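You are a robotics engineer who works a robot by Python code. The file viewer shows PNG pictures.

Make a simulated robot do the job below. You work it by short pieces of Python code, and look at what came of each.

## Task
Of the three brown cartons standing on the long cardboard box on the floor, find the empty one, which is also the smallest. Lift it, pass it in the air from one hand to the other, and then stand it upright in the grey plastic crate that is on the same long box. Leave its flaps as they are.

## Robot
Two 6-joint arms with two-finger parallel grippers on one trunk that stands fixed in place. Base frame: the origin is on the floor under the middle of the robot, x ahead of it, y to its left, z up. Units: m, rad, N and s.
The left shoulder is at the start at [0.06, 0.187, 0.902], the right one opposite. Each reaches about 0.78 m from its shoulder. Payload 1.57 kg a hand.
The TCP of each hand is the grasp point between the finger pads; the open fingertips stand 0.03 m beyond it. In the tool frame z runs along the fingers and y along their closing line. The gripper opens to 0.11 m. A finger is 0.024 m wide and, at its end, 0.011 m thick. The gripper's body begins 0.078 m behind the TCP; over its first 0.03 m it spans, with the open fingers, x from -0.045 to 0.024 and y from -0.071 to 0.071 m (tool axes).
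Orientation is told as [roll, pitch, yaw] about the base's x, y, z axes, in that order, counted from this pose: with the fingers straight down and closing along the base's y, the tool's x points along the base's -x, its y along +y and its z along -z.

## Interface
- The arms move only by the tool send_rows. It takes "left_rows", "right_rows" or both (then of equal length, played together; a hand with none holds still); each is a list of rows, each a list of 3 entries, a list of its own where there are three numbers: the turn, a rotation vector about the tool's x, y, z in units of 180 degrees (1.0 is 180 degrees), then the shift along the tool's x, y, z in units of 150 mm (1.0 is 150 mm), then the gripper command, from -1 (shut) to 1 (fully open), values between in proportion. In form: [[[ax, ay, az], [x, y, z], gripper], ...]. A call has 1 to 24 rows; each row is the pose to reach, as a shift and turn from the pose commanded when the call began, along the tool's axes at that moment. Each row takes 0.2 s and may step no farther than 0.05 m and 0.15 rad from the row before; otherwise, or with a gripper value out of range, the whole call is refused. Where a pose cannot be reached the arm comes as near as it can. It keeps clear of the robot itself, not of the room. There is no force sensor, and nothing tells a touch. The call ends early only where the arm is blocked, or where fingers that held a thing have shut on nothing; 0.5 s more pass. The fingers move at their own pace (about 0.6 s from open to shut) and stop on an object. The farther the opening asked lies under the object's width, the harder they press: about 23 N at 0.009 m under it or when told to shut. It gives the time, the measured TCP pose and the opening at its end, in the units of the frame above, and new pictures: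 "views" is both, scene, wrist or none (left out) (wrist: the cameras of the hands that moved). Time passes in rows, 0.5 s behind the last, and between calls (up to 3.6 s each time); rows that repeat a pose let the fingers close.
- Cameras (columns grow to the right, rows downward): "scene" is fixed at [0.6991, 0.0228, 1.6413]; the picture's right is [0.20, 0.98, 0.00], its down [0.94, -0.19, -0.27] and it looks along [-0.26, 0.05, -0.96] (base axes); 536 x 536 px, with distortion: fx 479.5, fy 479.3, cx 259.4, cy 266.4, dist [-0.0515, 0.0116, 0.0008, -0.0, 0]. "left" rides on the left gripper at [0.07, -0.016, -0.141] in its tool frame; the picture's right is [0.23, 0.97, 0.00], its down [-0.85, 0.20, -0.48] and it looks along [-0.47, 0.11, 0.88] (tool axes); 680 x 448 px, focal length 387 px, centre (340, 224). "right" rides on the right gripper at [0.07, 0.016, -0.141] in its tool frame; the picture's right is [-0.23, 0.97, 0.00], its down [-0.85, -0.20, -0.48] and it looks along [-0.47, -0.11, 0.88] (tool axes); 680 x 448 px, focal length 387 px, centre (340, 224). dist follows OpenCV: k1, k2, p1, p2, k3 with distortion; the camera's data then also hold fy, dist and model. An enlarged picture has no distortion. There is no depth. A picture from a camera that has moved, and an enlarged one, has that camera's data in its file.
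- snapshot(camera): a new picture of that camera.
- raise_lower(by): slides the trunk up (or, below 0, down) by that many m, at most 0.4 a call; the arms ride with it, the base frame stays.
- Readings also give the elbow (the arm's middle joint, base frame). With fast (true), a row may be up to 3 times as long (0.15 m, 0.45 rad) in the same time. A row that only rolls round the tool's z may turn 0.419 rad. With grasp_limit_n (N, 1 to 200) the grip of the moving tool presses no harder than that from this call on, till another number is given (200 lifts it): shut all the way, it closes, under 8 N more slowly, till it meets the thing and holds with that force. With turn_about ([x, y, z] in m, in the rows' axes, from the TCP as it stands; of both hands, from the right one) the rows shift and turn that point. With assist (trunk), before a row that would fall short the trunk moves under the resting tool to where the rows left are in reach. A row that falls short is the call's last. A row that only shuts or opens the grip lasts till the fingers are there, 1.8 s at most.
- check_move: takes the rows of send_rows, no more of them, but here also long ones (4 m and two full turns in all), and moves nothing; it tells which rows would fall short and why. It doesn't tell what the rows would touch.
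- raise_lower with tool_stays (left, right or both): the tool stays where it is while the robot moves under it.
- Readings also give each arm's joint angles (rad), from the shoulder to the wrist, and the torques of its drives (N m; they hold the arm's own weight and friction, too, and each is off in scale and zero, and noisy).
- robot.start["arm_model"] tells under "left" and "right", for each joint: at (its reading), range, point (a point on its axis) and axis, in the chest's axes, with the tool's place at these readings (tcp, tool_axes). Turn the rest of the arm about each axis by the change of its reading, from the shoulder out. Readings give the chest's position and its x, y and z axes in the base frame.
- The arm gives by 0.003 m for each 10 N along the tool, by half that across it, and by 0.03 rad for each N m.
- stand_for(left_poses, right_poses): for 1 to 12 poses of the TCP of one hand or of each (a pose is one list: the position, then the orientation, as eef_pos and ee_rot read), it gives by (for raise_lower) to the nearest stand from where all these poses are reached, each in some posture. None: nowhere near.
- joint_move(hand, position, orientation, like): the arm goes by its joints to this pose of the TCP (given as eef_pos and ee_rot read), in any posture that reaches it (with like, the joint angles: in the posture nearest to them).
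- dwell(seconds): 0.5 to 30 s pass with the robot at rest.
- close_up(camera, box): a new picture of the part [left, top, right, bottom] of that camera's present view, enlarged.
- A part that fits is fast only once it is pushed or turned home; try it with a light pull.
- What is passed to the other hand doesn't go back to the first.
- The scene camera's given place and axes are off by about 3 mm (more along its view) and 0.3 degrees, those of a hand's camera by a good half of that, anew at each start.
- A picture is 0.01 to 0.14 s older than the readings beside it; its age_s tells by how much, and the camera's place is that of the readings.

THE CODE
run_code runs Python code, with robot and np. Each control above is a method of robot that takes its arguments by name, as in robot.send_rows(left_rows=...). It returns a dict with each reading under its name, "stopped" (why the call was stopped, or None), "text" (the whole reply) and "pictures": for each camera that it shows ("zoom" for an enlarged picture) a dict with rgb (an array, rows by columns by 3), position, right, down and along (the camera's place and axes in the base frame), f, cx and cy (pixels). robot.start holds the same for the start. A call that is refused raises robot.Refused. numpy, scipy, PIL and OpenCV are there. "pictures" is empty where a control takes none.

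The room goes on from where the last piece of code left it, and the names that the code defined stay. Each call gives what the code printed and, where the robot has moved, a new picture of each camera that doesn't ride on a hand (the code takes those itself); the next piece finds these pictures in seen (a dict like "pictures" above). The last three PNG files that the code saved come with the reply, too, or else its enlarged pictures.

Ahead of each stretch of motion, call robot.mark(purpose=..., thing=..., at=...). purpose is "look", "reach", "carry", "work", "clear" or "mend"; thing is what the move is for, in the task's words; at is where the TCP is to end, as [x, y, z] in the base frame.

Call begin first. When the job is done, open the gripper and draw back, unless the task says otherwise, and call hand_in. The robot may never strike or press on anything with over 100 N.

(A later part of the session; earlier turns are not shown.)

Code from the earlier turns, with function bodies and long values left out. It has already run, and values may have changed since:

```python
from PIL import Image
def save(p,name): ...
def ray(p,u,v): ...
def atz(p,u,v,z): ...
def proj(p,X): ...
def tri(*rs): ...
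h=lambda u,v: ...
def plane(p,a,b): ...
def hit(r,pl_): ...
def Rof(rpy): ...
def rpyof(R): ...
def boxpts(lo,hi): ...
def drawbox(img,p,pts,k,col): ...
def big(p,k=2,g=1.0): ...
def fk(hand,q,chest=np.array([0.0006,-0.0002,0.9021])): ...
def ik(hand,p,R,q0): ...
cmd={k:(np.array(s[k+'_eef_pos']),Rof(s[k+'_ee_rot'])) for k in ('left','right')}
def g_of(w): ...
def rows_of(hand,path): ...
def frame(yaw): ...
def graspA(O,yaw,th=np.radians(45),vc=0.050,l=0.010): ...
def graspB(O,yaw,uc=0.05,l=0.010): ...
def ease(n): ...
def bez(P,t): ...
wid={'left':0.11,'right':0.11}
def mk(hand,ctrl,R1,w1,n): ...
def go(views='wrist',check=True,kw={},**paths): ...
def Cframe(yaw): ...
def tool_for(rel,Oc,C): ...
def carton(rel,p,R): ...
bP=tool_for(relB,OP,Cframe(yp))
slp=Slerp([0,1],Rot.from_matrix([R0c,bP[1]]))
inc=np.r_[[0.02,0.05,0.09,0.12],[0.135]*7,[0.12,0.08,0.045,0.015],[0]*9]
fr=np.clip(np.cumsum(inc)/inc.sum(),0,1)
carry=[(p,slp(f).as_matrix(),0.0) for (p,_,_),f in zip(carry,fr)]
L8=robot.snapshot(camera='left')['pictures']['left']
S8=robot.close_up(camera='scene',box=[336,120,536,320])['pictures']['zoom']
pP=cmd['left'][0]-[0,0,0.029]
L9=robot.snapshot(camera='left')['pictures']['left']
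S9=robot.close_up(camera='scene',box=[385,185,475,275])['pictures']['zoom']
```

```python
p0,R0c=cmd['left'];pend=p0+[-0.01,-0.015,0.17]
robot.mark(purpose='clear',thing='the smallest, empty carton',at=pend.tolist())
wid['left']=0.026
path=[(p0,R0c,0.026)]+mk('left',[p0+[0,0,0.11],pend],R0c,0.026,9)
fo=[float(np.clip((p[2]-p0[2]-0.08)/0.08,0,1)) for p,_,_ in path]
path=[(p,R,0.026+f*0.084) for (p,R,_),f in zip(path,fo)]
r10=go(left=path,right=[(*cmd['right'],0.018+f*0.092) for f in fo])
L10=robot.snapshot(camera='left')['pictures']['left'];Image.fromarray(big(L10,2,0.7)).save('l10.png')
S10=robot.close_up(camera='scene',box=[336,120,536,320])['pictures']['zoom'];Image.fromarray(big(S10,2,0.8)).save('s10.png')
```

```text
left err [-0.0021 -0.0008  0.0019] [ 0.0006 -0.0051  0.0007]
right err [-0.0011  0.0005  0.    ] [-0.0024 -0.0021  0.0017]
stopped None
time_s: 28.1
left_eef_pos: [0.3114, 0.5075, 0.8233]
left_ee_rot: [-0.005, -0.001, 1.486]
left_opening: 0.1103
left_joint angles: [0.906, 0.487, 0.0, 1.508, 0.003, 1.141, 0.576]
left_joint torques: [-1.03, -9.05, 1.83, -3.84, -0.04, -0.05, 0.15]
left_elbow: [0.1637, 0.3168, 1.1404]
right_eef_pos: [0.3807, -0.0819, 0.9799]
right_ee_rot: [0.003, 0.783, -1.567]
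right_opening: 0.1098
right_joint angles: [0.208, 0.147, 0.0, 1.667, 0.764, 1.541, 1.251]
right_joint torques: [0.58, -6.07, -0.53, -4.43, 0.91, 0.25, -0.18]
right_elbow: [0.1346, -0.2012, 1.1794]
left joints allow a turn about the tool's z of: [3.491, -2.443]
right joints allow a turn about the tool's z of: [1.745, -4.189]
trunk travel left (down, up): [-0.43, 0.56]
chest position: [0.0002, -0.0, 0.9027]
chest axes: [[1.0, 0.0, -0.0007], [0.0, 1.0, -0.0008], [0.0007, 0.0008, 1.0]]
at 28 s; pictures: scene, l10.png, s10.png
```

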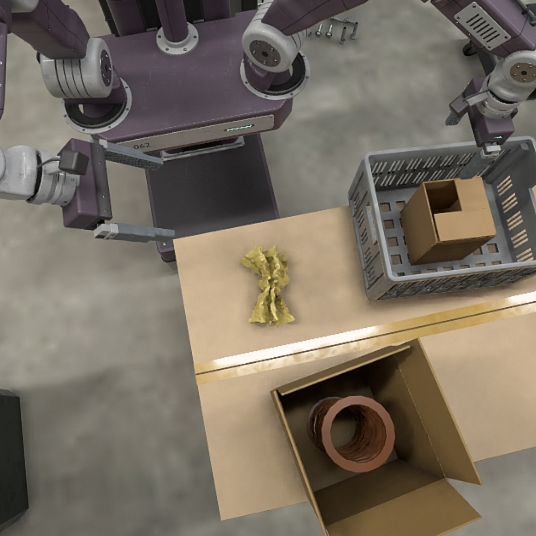

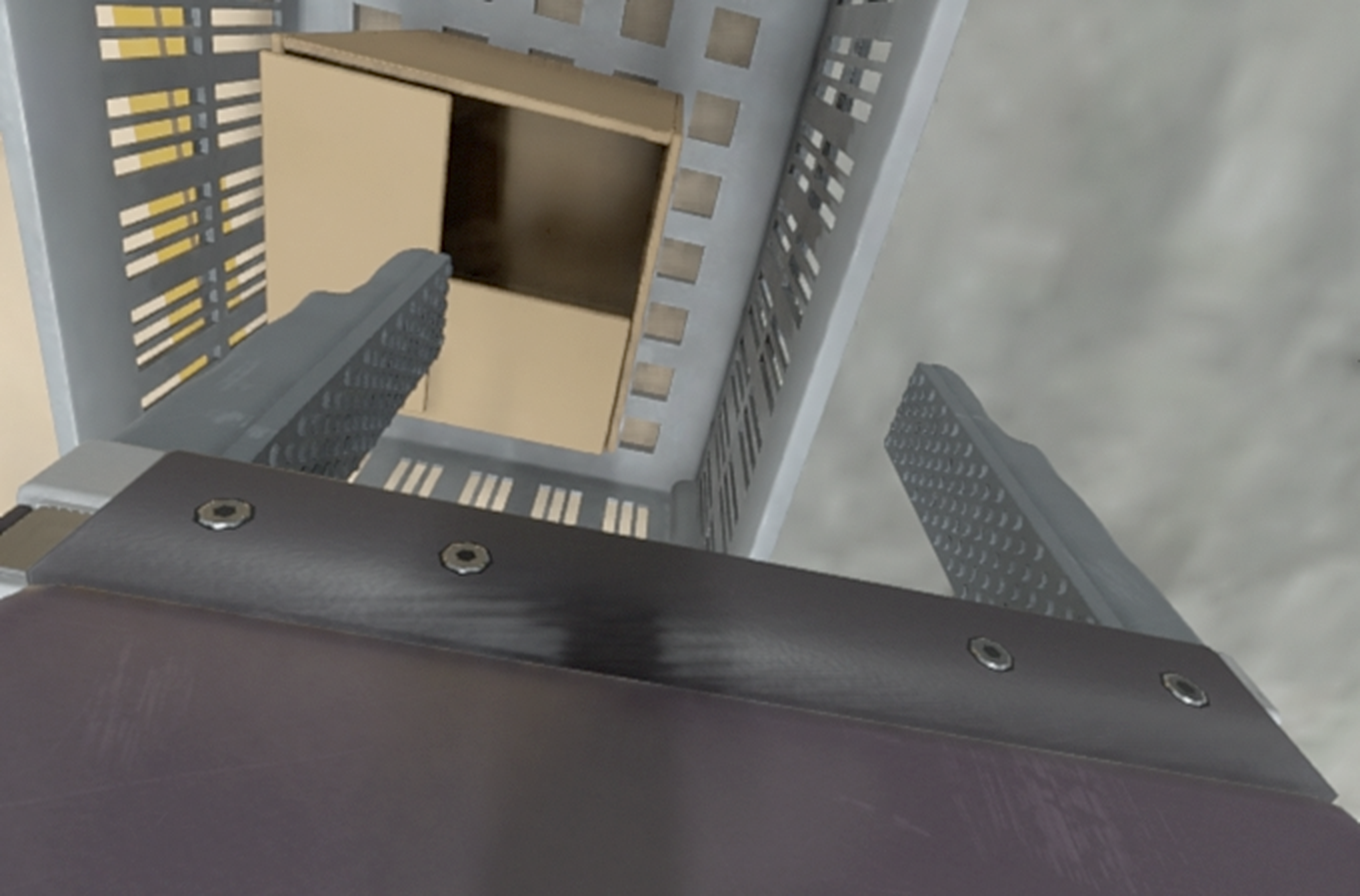

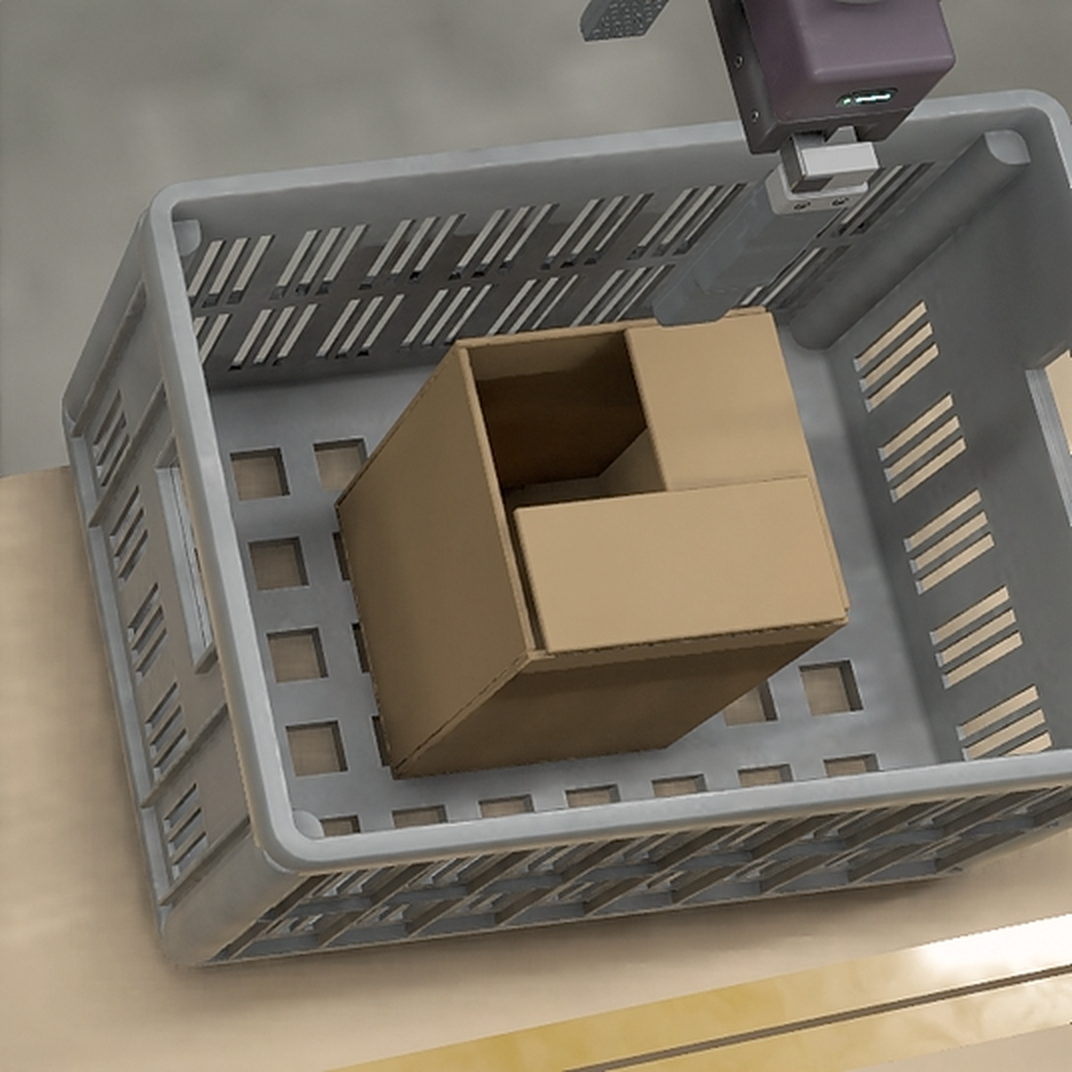

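Request:
hand_in()

```text
Handed in.
```

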